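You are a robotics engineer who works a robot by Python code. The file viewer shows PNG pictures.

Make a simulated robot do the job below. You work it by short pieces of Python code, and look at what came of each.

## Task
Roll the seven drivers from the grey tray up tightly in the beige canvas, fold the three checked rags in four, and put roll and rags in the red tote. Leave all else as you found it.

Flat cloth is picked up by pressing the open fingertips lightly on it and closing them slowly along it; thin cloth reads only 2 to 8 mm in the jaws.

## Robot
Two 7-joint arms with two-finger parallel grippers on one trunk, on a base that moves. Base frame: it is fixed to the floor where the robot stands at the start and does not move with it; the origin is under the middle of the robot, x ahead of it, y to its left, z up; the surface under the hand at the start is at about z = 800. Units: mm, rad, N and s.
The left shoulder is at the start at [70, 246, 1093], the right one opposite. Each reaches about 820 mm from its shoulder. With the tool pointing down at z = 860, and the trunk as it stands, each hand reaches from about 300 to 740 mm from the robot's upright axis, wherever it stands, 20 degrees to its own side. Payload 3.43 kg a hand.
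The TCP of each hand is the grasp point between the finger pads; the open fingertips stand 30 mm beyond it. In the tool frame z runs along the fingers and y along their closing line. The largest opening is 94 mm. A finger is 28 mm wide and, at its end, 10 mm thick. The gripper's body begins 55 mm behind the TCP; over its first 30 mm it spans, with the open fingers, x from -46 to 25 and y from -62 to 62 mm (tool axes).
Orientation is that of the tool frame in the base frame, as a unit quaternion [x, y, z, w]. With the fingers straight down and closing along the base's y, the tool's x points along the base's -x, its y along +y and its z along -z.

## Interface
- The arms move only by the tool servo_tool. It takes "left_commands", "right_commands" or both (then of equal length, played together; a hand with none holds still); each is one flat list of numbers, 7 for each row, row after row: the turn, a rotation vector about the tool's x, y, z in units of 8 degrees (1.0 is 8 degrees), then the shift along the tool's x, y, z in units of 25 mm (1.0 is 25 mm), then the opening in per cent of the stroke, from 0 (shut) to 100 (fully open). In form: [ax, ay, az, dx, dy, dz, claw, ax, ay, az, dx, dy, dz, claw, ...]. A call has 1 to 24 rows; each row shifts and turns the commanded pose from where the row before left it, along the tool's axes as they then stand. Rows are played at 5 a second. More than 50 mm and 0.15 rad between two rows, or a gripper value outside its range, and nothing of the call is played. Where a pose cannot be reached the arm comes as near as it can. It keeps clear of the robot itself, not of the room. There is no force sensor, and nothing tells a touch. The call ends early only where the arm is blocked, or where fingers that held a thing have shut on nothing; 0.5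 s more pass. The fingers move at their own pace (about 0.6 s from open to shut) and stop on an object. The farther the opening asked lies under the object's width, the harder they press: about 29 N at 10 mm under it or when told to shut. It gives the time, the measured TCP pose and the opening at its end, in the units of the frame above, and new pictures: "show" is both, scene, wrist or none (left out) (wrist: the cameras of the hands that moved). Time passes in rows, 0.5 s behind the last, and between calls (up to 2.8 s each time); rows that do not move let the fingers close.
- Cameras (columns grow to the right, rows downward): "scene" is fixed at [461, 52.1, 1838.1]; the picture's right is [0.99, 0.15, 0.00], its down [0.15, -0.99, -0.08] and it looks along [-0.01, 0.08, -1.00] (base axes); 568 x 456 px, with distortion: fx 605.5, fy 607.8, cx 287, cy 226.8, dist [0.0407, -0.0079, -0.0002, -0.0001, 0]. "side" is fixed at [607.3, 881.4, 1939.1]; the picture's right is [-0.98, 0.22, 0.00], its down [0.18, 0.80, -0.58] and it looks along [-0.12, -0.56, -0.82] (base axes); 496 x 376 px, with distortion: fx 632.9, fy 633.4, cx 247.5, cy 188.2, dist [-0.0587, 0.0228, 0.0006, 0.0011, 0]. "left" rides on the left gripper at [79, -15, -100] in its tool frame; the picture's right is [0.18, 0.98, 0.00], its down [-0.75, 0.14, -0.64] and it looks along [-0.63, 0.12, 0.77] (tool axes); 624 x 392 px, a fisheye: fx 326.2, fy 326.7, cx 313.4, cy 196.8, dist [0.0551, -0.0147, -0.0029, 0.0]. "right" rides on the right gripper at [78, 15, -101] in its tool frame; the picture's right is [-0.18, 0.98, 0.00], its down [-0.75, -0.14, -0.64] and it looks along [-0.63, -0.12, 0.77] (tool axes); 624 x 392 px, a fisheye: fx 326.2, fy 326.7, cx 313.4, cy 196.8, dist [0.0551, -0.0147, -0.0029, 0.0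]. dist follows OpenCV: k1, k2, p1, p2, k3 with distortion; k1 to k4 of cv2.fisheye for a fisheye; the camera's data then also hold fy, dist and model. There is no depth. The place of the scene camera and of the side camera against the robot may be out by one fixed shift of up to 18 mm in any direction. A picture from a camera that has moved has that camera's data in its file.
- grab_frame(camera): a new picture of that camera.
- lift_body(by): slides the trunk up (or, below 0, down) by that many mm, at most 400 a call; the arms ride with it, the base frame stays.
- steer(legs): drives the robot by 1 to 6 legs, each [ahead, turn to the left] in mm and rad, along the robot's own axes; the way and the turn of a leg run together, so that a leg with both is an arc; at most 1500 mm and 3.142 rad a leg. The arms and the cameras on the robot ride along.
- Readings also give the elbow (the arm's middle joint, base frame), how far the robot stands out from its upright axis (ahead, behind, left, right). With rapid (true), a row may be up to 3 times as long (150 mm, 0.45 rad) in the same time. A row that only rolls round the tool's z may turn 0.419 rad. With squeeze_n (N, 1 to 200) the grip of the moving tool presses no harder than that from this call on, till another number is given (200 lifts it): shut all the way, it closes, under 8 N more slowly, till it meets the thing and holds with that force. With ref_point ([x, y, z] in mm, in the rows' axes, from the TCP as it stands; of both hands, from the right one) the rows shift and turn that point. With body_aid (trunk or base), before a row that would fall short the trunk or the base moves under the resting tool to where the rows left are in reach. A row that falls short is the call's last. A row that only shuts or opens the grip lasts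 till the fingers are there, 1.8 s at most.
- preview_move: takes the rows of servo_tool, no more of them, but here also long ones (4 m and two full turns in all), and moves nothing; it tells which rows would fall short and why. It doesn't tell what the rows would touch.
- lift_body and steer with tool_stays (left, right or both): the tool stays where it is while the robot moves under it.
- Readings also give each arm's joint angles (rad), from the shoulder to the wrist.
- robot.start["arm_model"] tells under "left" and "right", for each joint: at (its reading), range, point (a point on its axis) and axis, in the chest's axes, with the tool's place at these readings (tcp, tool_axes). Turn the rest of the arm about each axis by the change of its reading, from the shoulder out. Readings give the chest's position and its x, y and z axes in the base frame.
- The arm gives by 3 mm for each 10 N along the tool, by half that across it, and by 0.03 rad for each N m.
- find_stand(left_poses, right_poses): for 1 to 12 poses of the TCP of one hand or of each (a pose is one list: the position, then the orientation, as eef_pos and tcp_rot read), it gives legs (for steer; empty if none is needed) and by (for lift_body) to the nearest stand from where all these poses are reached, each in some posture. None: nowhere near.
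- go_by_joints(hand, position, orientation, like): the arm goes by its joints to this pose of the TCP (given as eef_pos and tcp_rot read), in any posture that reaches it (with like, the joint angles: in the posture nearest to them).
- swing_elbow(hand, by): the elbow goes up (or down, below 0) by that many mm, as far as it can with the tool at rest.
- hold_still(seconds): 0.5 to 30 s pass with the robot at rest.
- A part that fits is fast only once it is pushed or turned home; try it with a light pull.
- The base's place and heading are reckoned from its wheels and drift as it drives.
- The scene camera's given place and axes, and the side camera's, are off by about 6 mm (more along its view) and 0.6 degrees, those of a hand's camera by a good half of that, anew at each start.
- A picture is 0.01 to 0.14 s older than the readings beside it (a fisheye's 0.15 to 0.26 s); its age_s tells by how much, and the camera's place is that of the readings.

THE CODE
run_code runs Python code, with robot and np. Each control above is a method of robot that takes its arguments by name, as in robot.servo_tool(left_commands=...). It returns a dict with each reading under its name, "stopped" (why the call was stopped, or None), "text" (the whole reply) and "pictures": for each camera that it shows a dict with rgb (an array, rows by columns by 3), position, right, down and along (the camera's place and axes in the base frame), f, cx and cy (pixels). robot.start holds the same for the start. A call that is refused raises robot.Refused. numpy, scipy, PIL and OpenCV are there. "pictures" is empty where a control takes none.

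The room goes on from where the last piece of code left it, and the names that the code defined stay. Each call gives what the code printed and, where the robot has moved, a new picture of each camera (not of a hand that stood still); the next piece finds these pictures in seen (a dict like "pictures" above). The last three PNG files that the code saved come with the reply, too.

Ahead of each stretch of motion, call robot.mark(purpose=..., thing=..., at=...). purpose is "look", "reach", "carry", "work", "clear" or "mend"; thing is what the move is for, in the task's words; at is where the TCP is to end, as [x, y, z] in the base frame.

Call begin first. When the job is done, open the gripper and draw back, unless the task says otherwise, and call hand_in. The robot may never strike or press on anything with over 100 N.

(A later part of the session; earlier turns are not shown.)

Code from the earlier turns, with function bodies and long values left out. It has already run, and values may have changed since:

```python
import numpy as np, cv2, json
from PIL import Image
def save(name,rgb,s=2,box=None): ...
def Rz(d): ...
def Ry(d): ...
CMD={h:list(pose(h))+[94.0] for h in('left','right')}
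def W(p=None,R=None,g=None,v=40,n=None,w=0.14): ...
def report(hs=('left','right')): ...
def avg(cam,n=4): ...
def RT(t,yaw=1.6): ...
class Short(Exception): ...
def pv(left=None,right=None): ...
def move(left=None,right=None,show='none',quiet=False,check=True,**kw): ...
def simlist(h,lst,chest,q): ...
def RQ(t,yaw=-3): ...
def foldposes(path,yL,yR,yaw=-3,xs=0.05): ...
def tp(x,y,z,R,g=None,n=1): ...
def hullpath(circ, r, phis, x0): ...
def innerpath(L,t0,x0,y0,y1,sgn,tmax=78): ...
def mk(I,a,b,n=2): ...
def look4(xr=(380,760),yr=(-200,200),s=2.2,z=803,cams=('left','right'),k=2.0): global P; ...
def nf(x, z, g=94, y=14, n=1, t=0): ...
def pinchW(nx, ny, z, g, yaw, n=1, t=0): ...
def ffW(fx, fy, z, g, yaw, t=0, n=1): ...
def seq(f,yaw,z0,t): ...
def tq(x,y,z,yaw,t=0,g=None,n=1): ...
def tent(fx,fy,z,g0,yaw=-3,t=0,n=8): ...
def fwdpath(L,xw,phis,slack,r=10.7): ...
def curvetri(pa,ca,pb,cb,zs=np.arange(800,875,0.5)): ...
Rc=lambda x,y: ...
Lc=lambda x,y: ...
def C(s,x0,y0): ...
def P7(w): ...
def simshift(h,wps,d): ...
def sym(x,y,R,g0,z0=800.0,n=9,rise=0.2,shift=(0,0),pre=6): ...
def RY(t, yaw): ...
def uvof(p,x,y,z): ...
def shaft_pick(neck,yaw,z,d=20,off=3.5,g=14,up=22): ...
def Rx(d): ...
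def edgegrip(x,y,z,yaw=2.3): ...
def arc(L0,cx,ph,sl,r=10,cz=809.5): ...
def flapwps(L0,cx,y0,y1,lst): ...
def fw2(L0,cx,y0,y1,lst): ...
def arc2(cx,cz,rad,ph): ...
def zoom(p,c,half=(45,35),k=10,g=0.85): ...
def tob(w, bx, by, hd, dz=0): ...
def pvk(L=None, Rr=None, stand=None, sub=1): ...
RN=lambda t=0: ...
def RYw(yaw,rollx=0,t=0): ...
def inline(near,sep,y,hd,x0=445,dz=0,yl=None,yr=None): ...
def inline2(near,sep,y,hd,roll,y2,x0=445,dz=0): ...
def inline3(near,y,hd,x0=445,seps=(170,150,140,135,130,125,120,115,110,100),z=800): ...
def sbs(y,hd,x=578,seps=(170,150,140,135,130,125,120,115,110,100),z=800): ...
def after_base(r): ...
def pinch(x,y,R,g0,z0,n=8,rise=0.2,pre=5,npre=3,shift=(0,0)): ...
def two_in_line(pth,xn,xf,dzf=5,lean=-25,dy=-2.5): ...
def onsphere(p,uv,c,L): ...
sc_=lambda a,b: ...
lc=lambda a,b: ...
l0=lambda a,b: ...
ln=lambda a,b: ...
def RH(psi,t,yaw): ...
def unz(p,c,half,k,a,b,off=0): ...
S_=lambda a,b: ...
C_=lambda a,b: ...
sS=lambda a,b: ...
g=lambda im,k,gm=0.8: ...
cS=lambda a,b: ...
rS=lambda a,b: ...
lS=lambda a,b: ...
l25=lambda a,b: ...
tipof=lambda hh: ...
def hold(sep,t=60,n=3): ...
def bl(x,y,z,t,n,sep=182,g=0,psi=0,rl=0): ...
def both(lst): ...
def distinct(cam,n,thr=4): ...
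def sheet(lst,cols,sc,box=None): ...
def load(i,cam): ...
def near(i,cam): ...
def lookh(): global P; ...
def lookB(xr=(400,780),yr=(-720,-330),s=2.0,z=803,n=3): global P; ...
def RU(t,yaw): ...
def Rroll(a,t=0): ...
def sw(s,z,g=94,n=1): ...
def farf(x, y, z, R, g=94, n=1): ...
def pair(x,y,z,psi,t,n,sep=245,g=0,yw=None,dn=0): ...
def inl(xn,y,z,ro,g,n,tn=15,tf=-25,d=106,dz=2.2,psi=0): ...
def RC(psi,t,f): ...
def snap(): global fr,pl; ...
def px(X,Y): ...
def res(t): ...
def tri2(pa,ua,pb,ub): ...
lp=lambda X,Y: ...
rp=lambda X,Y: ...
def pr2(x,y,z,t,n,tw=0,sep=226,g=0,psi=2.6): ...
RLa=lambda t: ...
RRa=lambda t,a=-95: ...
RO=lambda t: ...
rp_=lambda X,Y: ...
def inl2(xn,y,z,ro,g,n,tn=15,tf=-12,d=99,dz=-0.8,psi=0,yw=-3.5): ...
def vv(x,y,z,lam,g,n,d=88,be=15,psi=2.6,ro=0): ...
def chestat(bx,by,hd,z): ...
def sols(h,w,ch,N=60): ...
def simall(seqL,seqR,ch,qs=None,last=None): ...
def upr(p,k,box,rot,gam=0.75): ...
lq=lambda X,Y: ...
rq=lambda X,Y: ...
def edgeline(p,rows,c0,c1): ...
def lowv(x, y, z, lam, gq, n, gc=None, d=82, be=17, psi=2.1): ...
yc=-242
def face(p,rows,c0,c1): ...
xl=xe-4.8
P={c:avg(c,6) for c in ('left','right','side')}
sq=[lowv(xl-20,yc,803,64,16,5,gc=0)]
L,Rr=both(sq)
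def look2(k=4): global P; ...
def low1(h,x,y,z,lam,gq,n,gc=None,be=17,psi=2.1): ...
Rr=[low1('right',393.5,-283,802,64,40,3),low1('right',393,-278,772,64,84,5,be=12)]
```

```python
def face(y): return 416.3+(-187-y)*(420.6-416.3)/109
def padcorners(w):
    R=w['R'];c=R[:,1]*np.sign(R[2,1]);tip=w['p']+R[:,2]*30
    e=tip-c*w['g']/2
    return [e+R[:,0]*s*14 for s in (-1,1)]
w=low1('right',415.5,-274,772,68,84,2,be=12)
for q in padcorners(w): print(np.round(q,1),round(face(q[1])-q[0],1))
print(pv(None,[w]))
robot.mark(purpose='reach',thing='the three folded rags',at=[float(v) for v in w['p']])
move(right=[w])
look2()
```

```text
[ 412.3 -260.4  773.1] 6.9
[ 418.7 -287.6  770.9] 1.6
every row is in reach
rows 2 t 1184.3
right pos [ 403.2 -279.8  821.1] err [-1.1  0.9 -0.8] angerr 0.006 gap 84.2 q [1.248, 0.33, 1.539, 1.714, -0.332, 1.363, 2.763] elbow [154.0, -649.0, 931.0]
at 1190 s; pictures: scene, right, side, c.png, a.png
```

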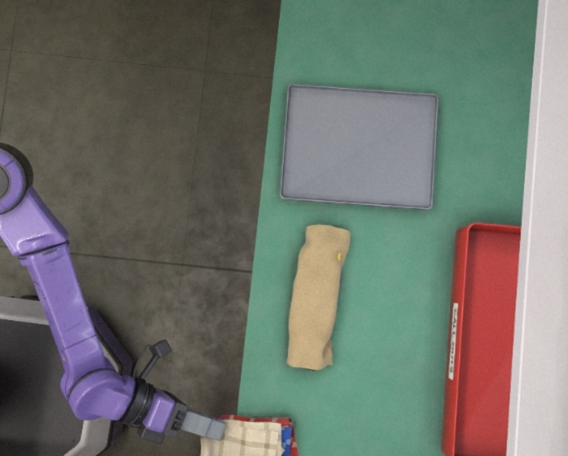

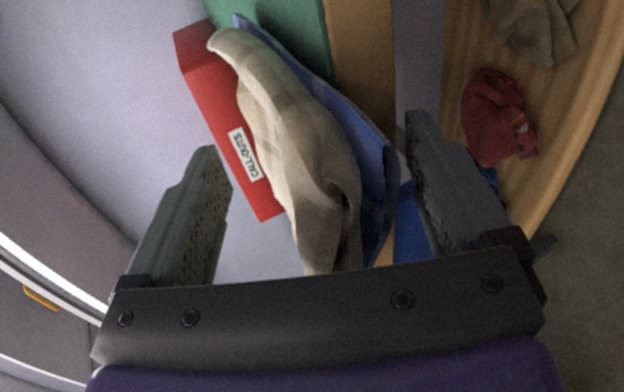

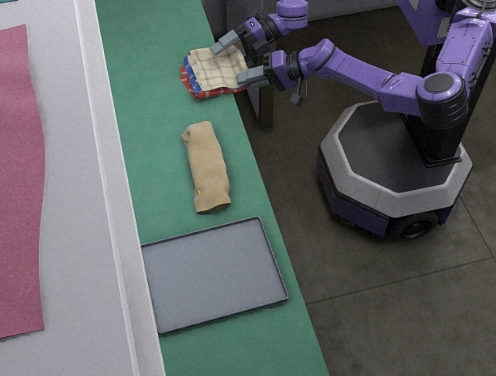

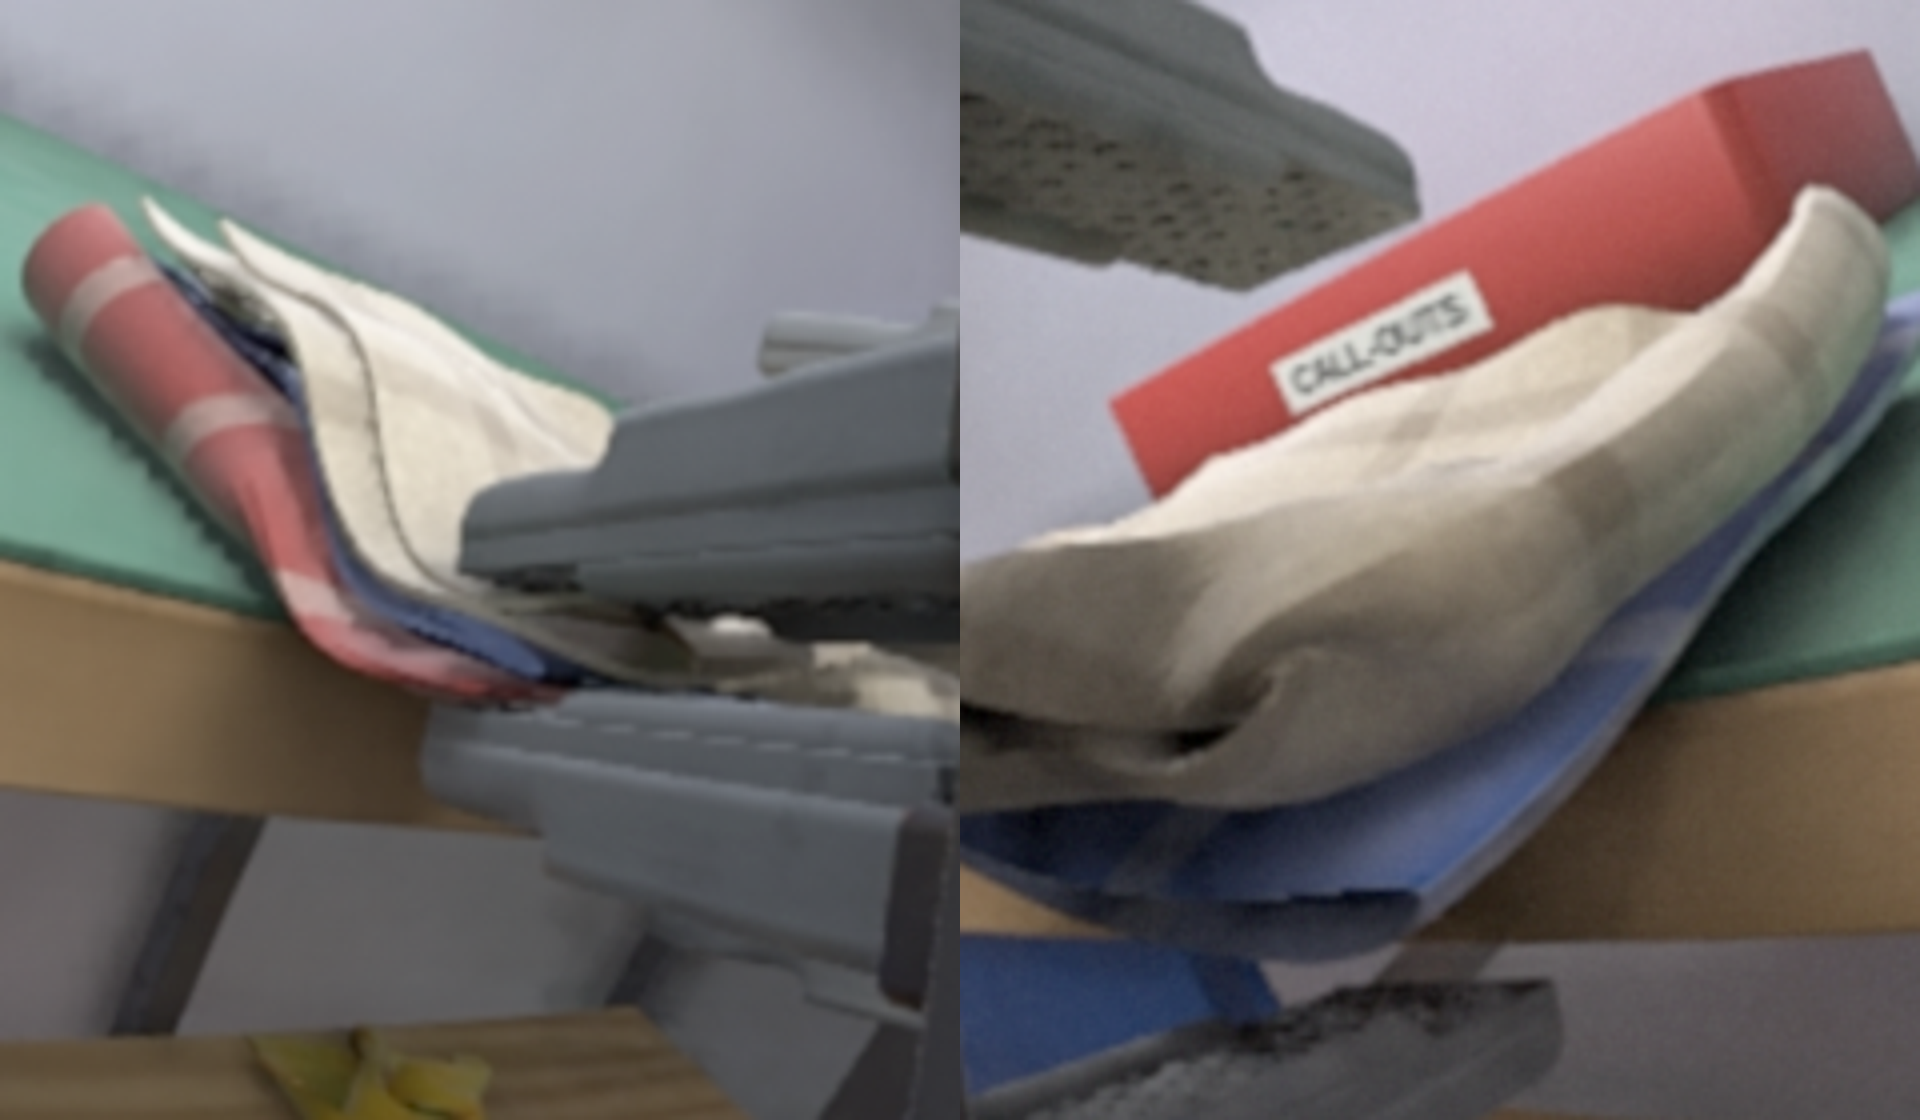

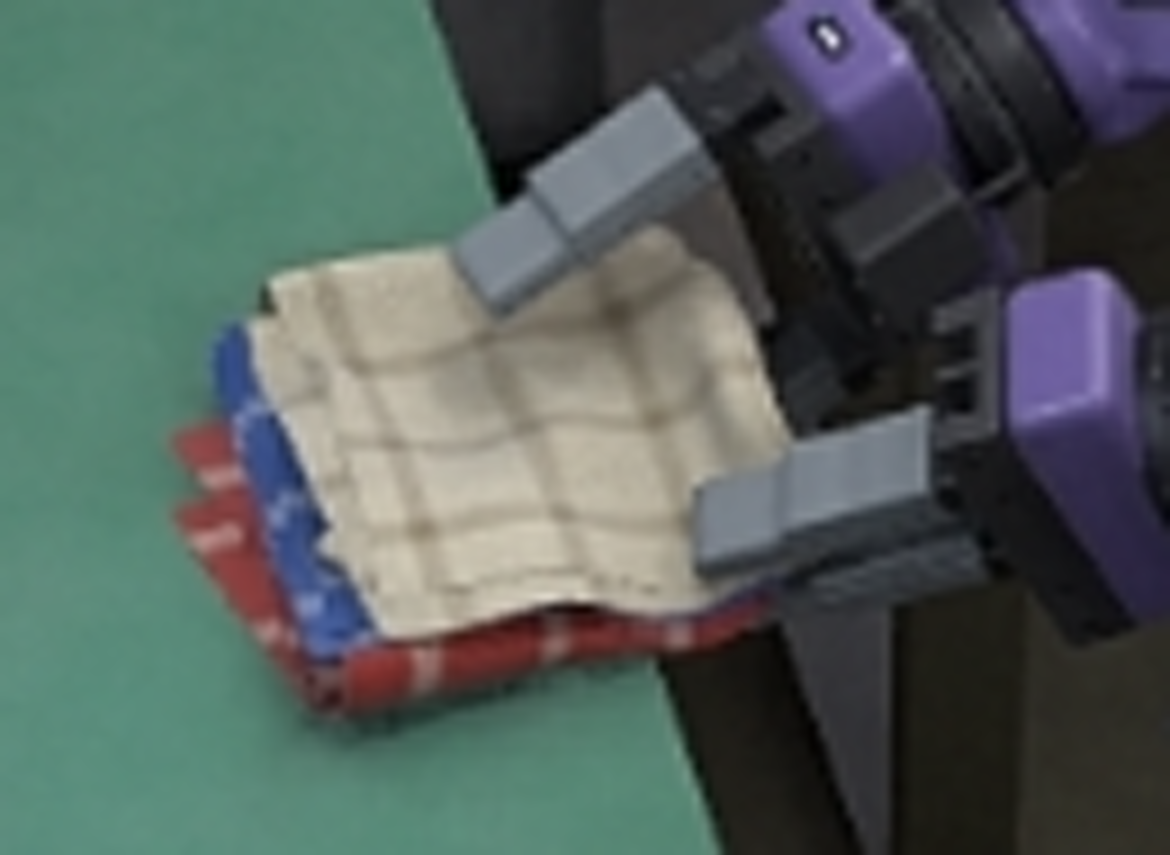

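```python
report()
path=[low1('right',416.3,-273.5,781,68,84,2,be=12),low1('right',415,-274,791,68,84,2,be=12),low1('right',410.5,-275,802,67,84,2,be=12)]
for w in path:
    print([(np.round(q,1).tolist(),round(face(q[1])-q[0],1)) for q in padcorners(w)])
robot.mark(purpose='reach',thing='the three folded rags',at=[float(v) for v in path[-1]['p']])
move(right=path)
look2()
```

```text
left pos [ 368.5 -193.1  822.1] err [ 0.5 -0.  -0.7] angerr 0.006 gap 12.8 q [1.609, 0.993, 1.15, 2.154, -2.81, -0.956, 0.463] elbow [55.0, 134.9, 1016.0]
right pos [ 403.2 -279.8  821.1] err [-1.1  0.9 -0.8] angerr 0.006 gap 84.2 q [1.248, 0.33, 1.539, 1.714, -0.332, 1.363, 2.763] elbow [154.0, -649.0, 931.0]
[([413.1, -259.9, 782.1], np.float64(6.1)), ([419.5, -287.1, 779.9], np.float64(0.7))]
[([411.8, -260.4, 792.1], np.float64(7.4)), ([418.2, -287.6, 789.9], np.float64(2.1))]
[([407.3, -261.4, 803.1], np.float64(11.9)), ([413.7, -288.6, 800.9], np.float64(6.6))]
rows 6 t 1192.6
right pos [ 400.1 -280.3  851.2] err [-0.   1.3 -0.9] angerr 0.007 gap 84.2 q [1.3, 0.342, 1.567, 1.761, -0.271, 1.41, 2.707] elbow [158.0, -653.0, 946.0]
at 1198 s; pictures: scene, right, side, c.png, a.png
```

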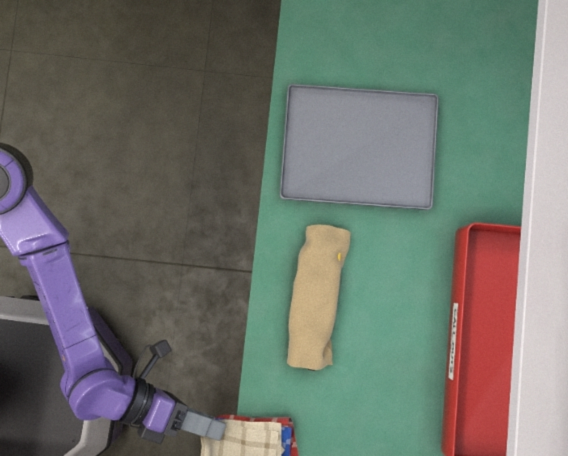

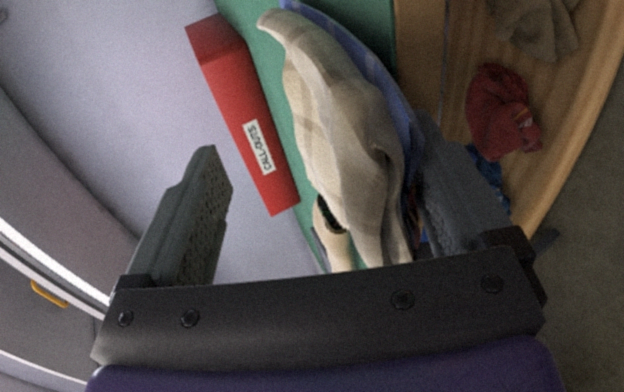

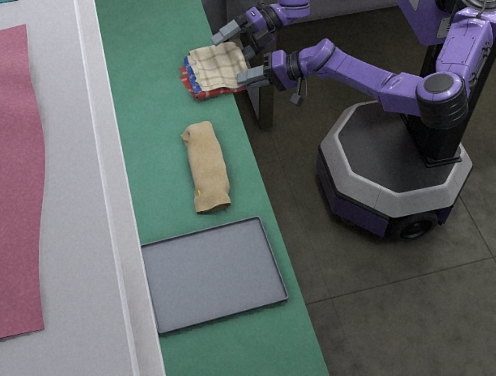

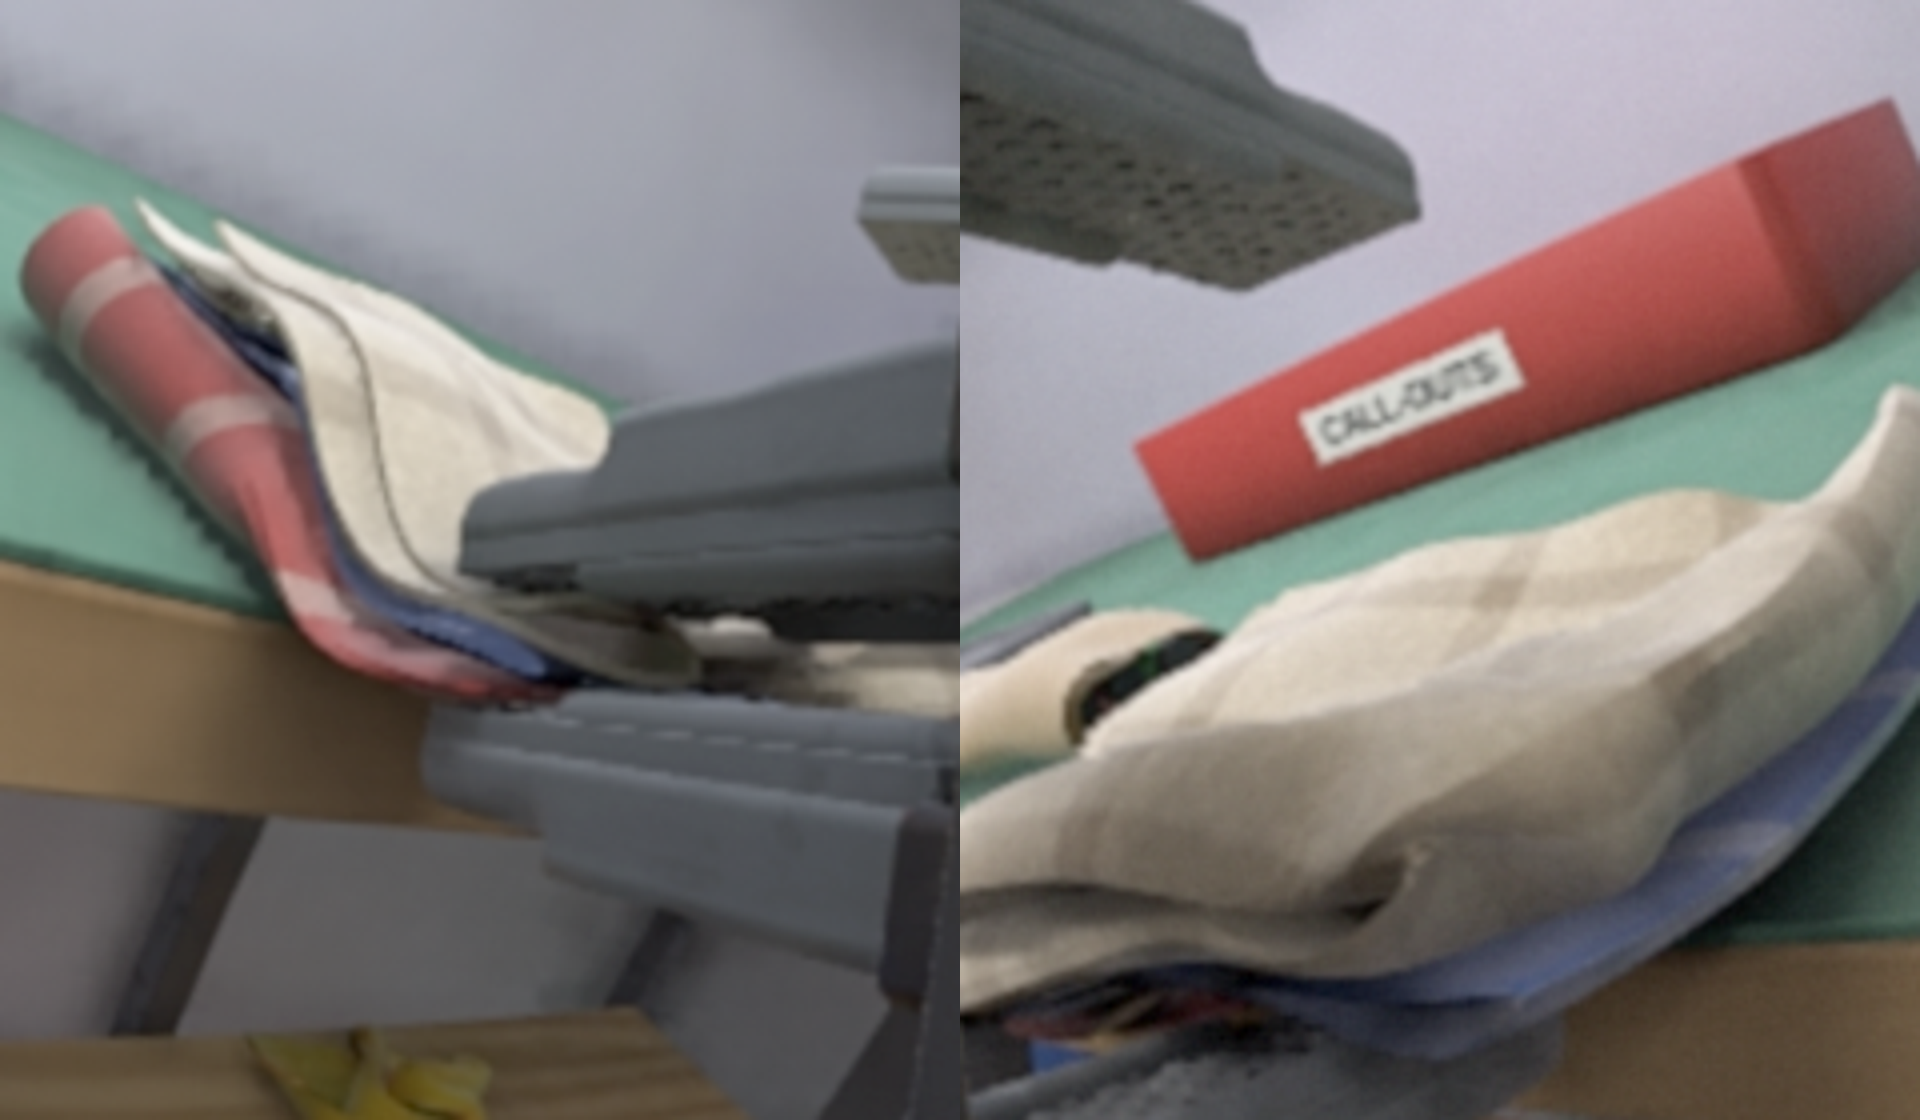

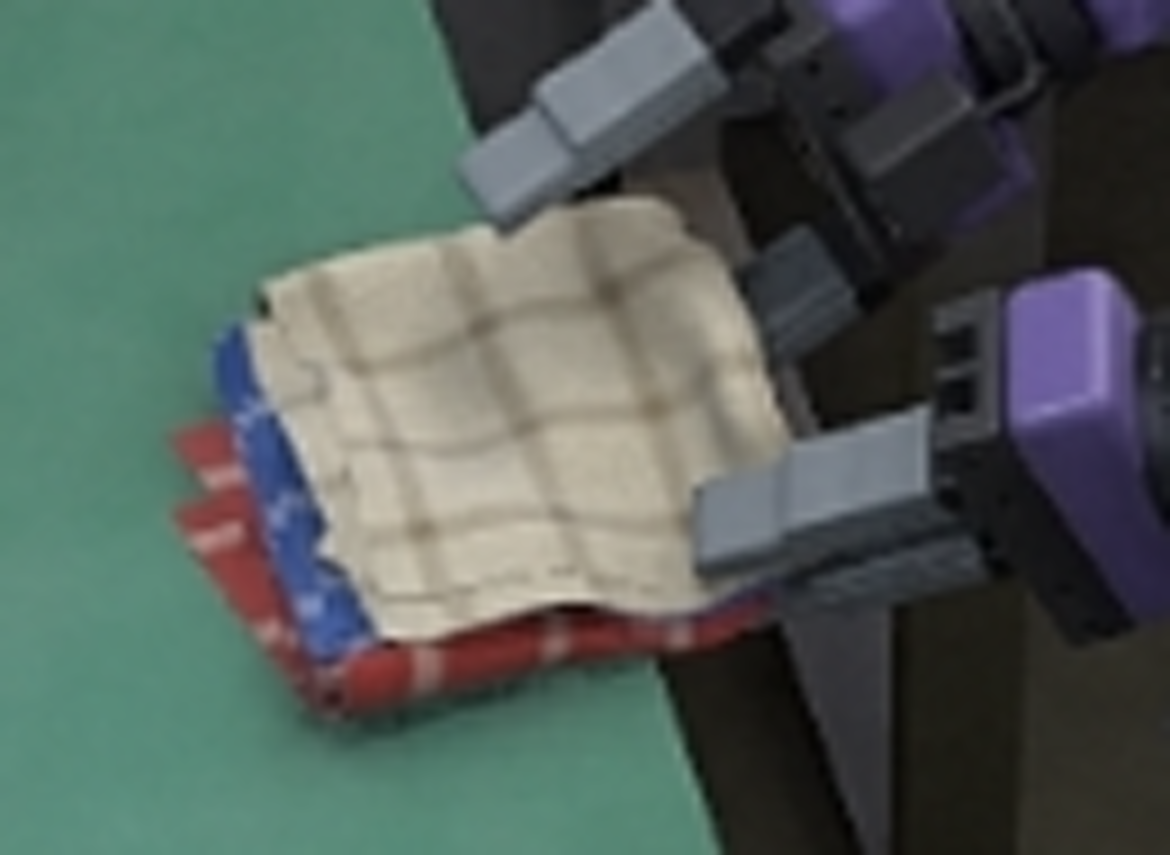

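```python
Q=avg('right',16)
im=np.array(upr(Q,9,(360,90,460,275),-1)).astype(float)
Image.fromarray((255*(im/255)**0.55).astype(np.uint8)).save('c.png')
Q2=avg('left',12)
im=np.array(upr(Q2,6,(280,120,440,290),1)).astype(float)
Image.fromarray((255*(im/255)**0.65).astype(np.uint8)).save('a.png')
```

```text
at 1208 s; pictures: c.png, a.png
```

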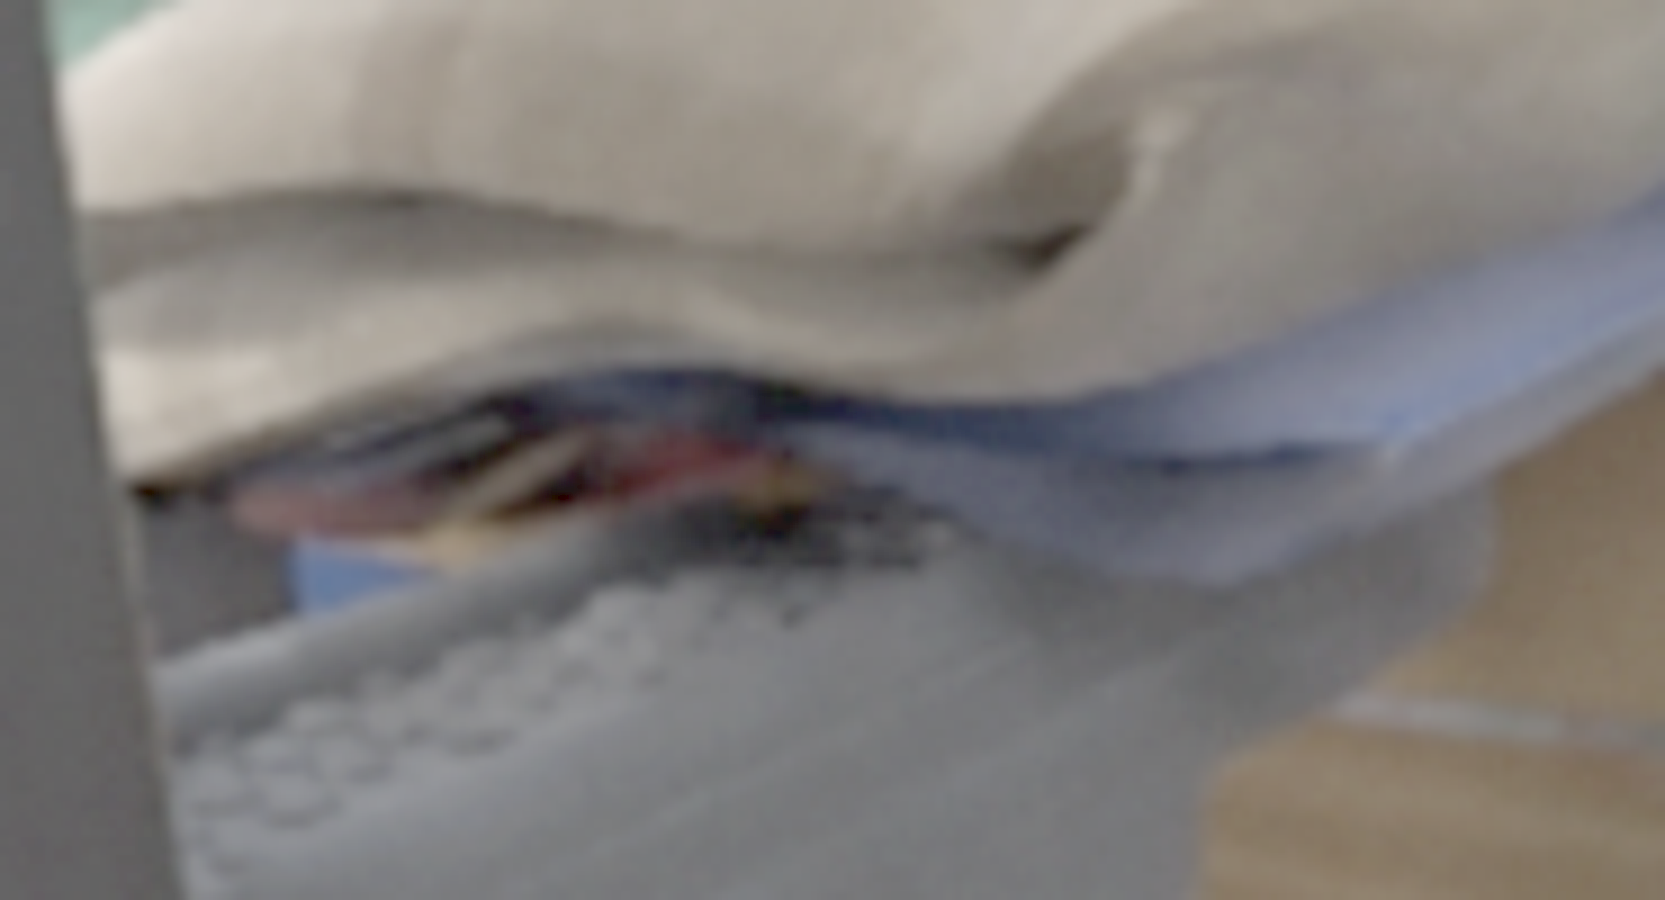

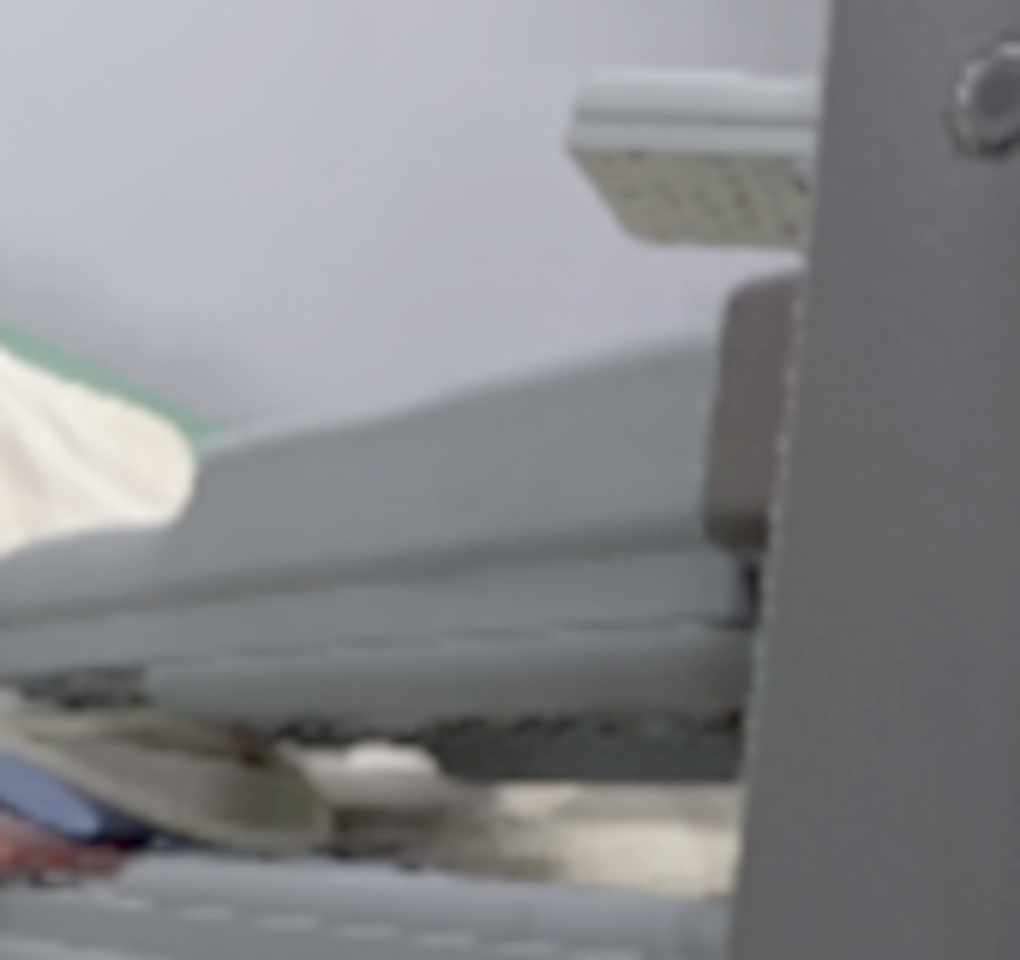

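```python
path=[low1('right',411.5,-275,803,66,62,2,be=12),low1('right',412,-275,804,65,40,2,be=12),low1('right',412,-275,804,64,22,2,be=12)]
robot.mark(purpose='reach',thing='the three folded rags',at=[float(v) for v in path[-1]['p']])
try:
    move(right=path+[low1('right',412,-275,804,64,13,3,gc=0,be=12)],squeeze_n=8)
except Short as e: print('short',e)
look2()
report()
```

```text
rows 9 t 1211.3
right pos [ 388.6 -281.3  822. ] err [-0.1  0.8 -0.7] angerr 0.005 gap 50.1 q [1.26, 0.346, 1.548, 1.766, -0.265, 1.41, 2.726] elbow [154.0, -654.0, 934.0]
left pos [ 368.5 -193.1  822.1] err [ 0.5 -0.  -0.7] angerr 0.006 gap 12.8 q [1.609, 0.993, 1.15, 2.154, -2.81, -0.956, 0.463] elbow [55.0, 134.9, 1016.0]
right pos [ 388.6 -281.3  822. ] err [-0.1  0.8 -0.7] angerr 0.005 gap 50.1 q [1.26, 0.346, 1.548, 1.766, -0.265, 1.41, 2.726] elbow [154.0, -654.0, 934.0]
at 1217 s; pictures: scene, right, side, c.png, a.png
```

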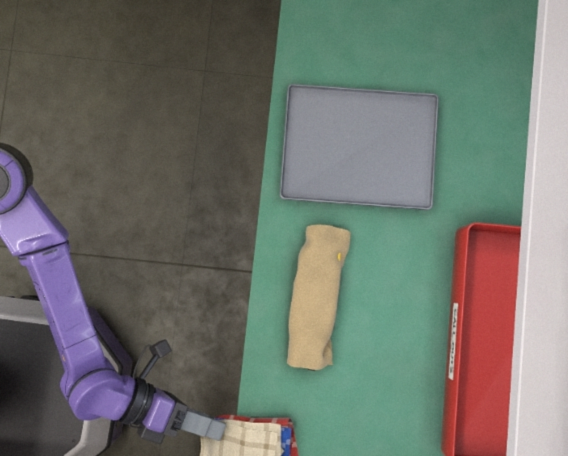

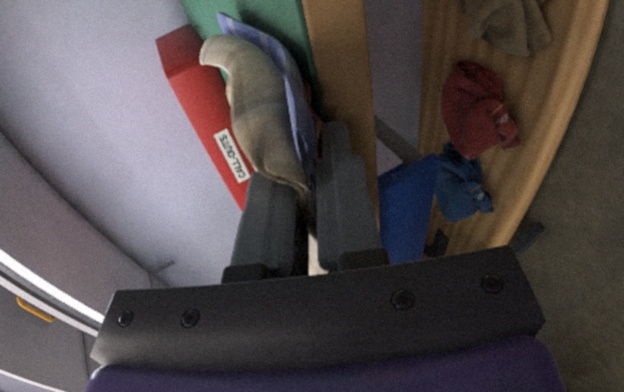

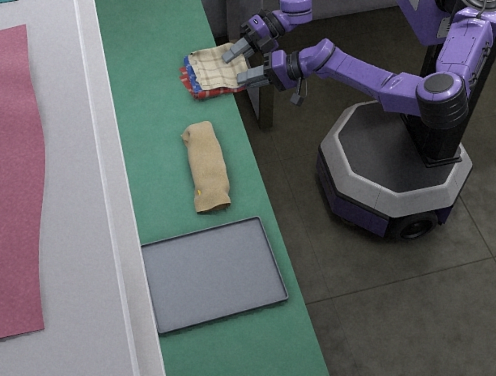

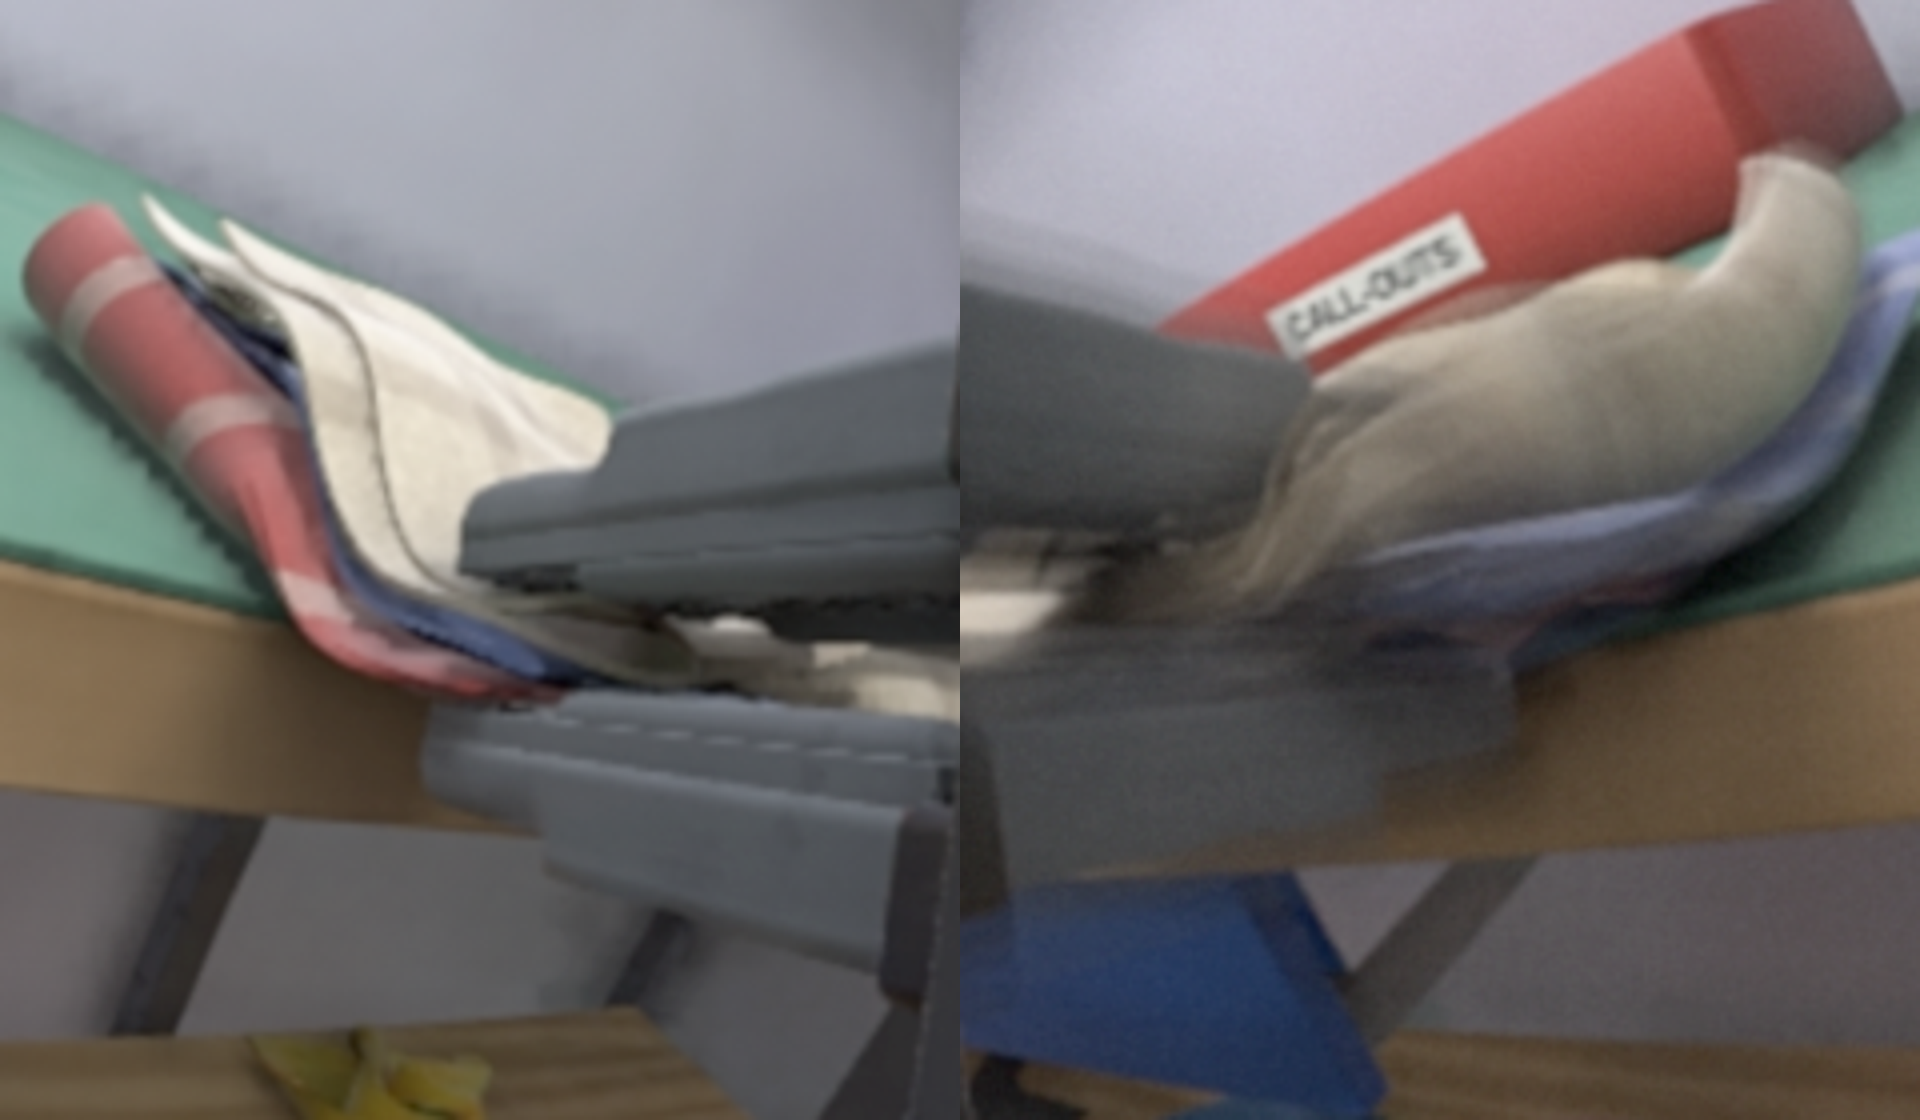

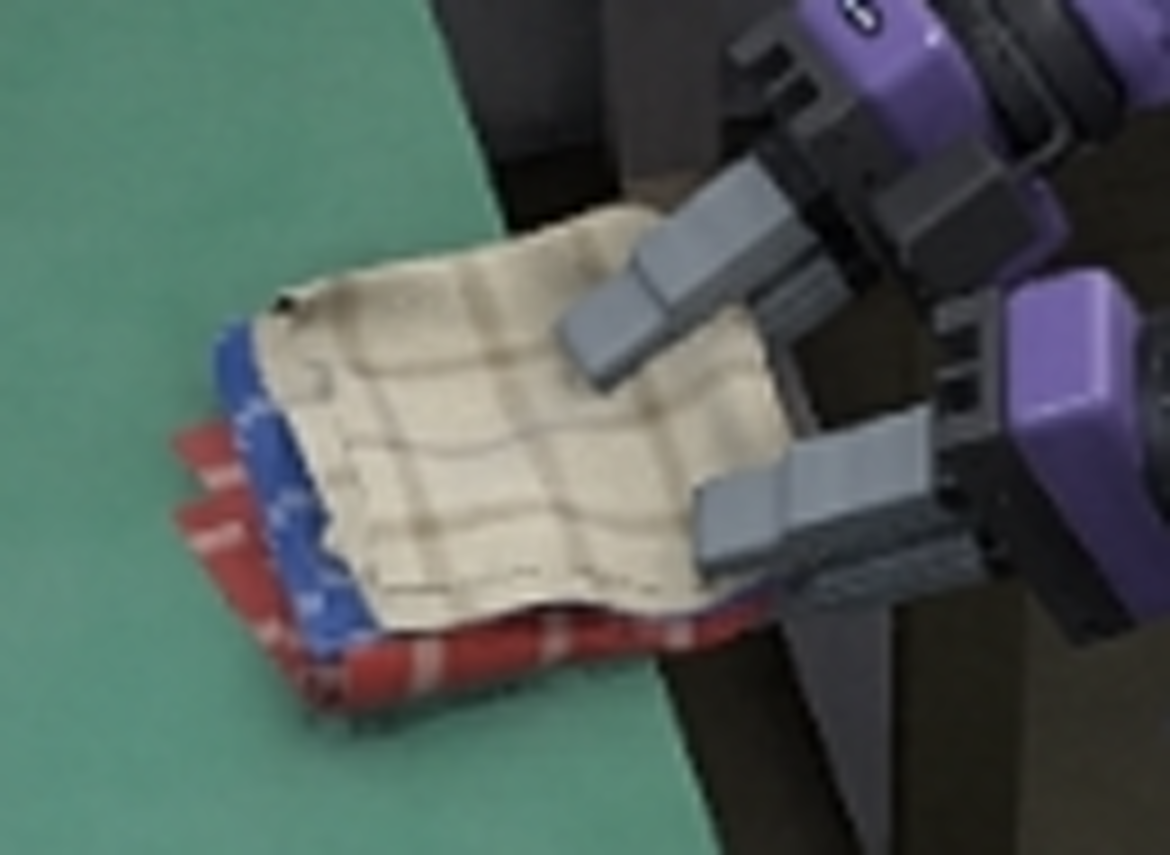

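```python
r=robot.grab_frame(camera='right');print(r.get('right_finger_gap'),r['text'][:300])
Q=avg('right',16)
im=np.array(upr(Q,9,(270,40,370,240),-1)).astype(float)
Image.fromarray((255*(im/255)**0.55).astype(np.uint8)).save('c.png')
```

```text
None taken
at 1224 s; pictures: c.png
```

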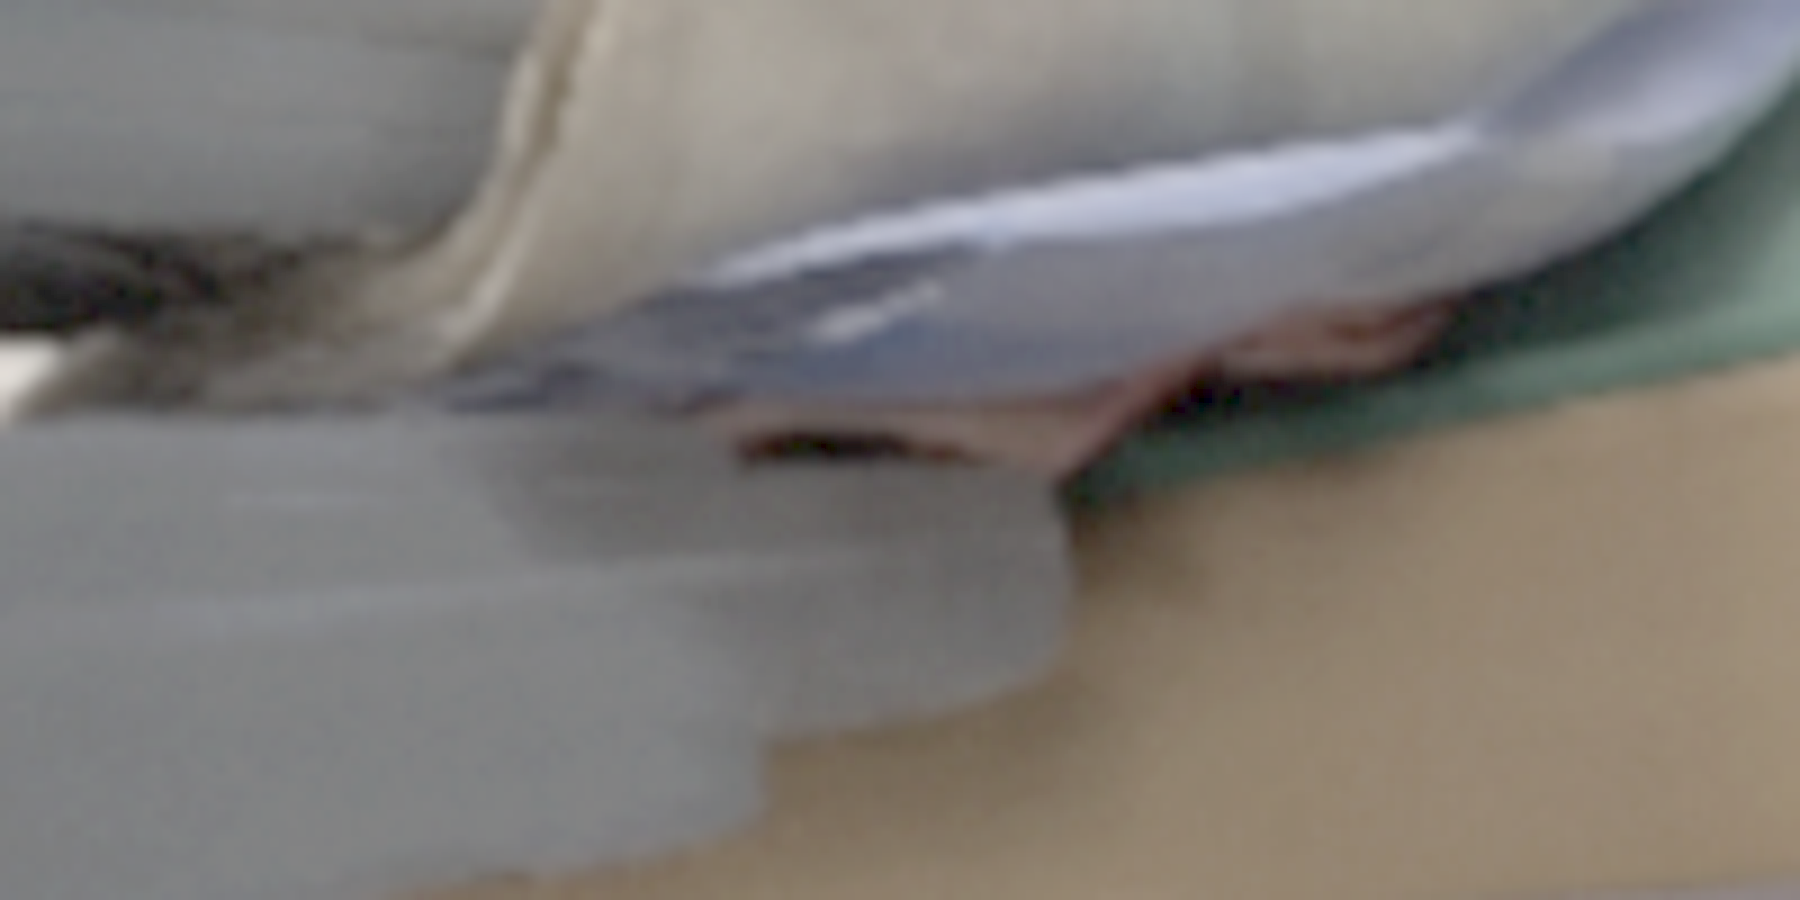

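```python
G0={h:(CMD[h][0].copy(),CMD[h][1].copy()) for h in ('left','right')}
tips={h:G0[h][0]+G0[h][1][:,2]*30 for h in G0}
M0=(tips['left']+tips['right'])/2
print(tips,M0)
def rp(x,y,z,lam,n,g=0,yaw=0,ro=0,dl=(0,0,0),dr=(0,0,0),gl=None,gr=None):
    # rigid pair: mid-tip point to x,y,z; lean lam (64 now)
    A=Rz(2.1+yaw)@Rx(ro)@Ry(64-lam)@Rz(-2.1)
    c=np.array([x,y,z],float)
    out=[]
    for h,d,gg in (('left',dl,gl),('right',dr,gr)):
        out.append(W(c+A@(G0[h][0]-M0)+np.array(d),A@G0[h][1],g if gg is None else gg,n=n))
    return tuple(out)
a,b=rp(412,-243,900,42,1)
print(np.degrees(np.arccos(-a['R'][2,2])),np.degrees(np.arccos(-b['R'][2,2])),a['p']+a['R'][:,2]*30,b['p']+b['R'][:,2]*30)
print(np.degrees(np.arccos(-G0['left'][1][2,2])))
L,R_=both([rp(408,-238,835,62,2),rp(414,-238,870,58,2)])
print(pv(L,R_))
L,R_=both([rp(408,-238,835,62,2),rp(414,-238,870,58,2),rp(425,-238,930,50,3),rp(425,-238,1015,42,4)])
print(pv(L,R_))
```

```text
{'left': array([ 394.10222182, -200.8990275 ,  810.19035237]), 'right': array([ 414.84749877, -274.89558696,  809.8421613 ])} [ 404.47486029 -237.89730723  810.01625684]
44.71030675260782 43.3724197020636 [ 402.34816193 -205.97528972  903.53659324] [ 421.65183807 -280.02471028  896.46340676]
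65.21487377800415
every row is in reach
every row is in reach
at 1226 s; pictures: scene, side
```

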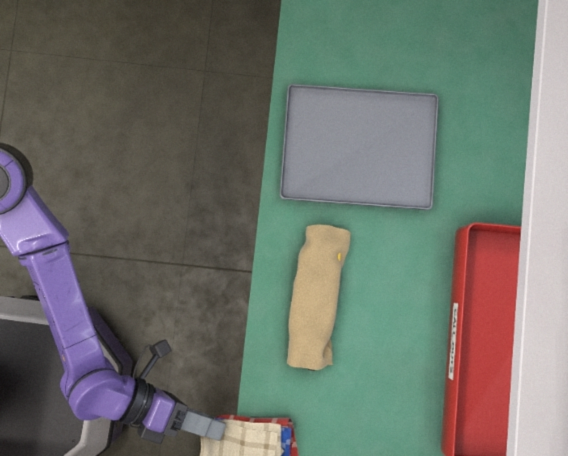

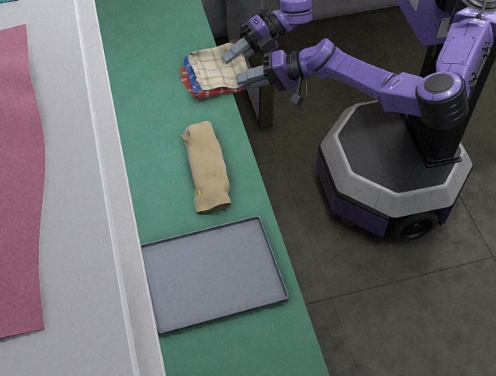

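```python
L,R_=both([rp(407,-238,828,63,2),rp(414,-238,858,60,3)])
robot.mark(purpose='carry',thing='the three folded rags',at=[float(v) for v in R_[-1]['p']])
try:
    move(L,R_,squeeze_n=8)
except Short as e: print('short',e)
def look3(k=4):
    global P
    P={c:avg(c,8) for c in ('left','right','side')}
    a=np.array(upr(P['left'],k,(220,0,500,240),1));b=np.array(upr(P['right'],k,(190,0,470,240),-1))
    im=np.hstack([a,b]).astype(float)
    Image.fromarray((255*(im/255)**0.7).astype(np.uint8)).save('c.png');save('a.png',P['side']['rgb'],9,(160,10,290,115))
look3()
```

```text
rows 5 t 1228.3
left pos [ 379.1 -192.9  872.3] err [ 0.6  0.2 -0.8] angerr 0.004 gap 11.5 q [1.794, 0.995, 1.152, 2.154, -2.48, -0.92, 0.286] elbow [52.0, 135.0, 1050.0]
right pos [ 398.6 -280.9  871.4] err [-0.6  1.3 -0.5] angerr 0.006 gap 11.0 q [1.353, 0.342, 1.632, 1.763, -0.063, 1.449, 2.599] elbow [162.0, -653.0, 962.0]
at 1236 s; pictures: scene, right, left, side, c.png, a.png
```

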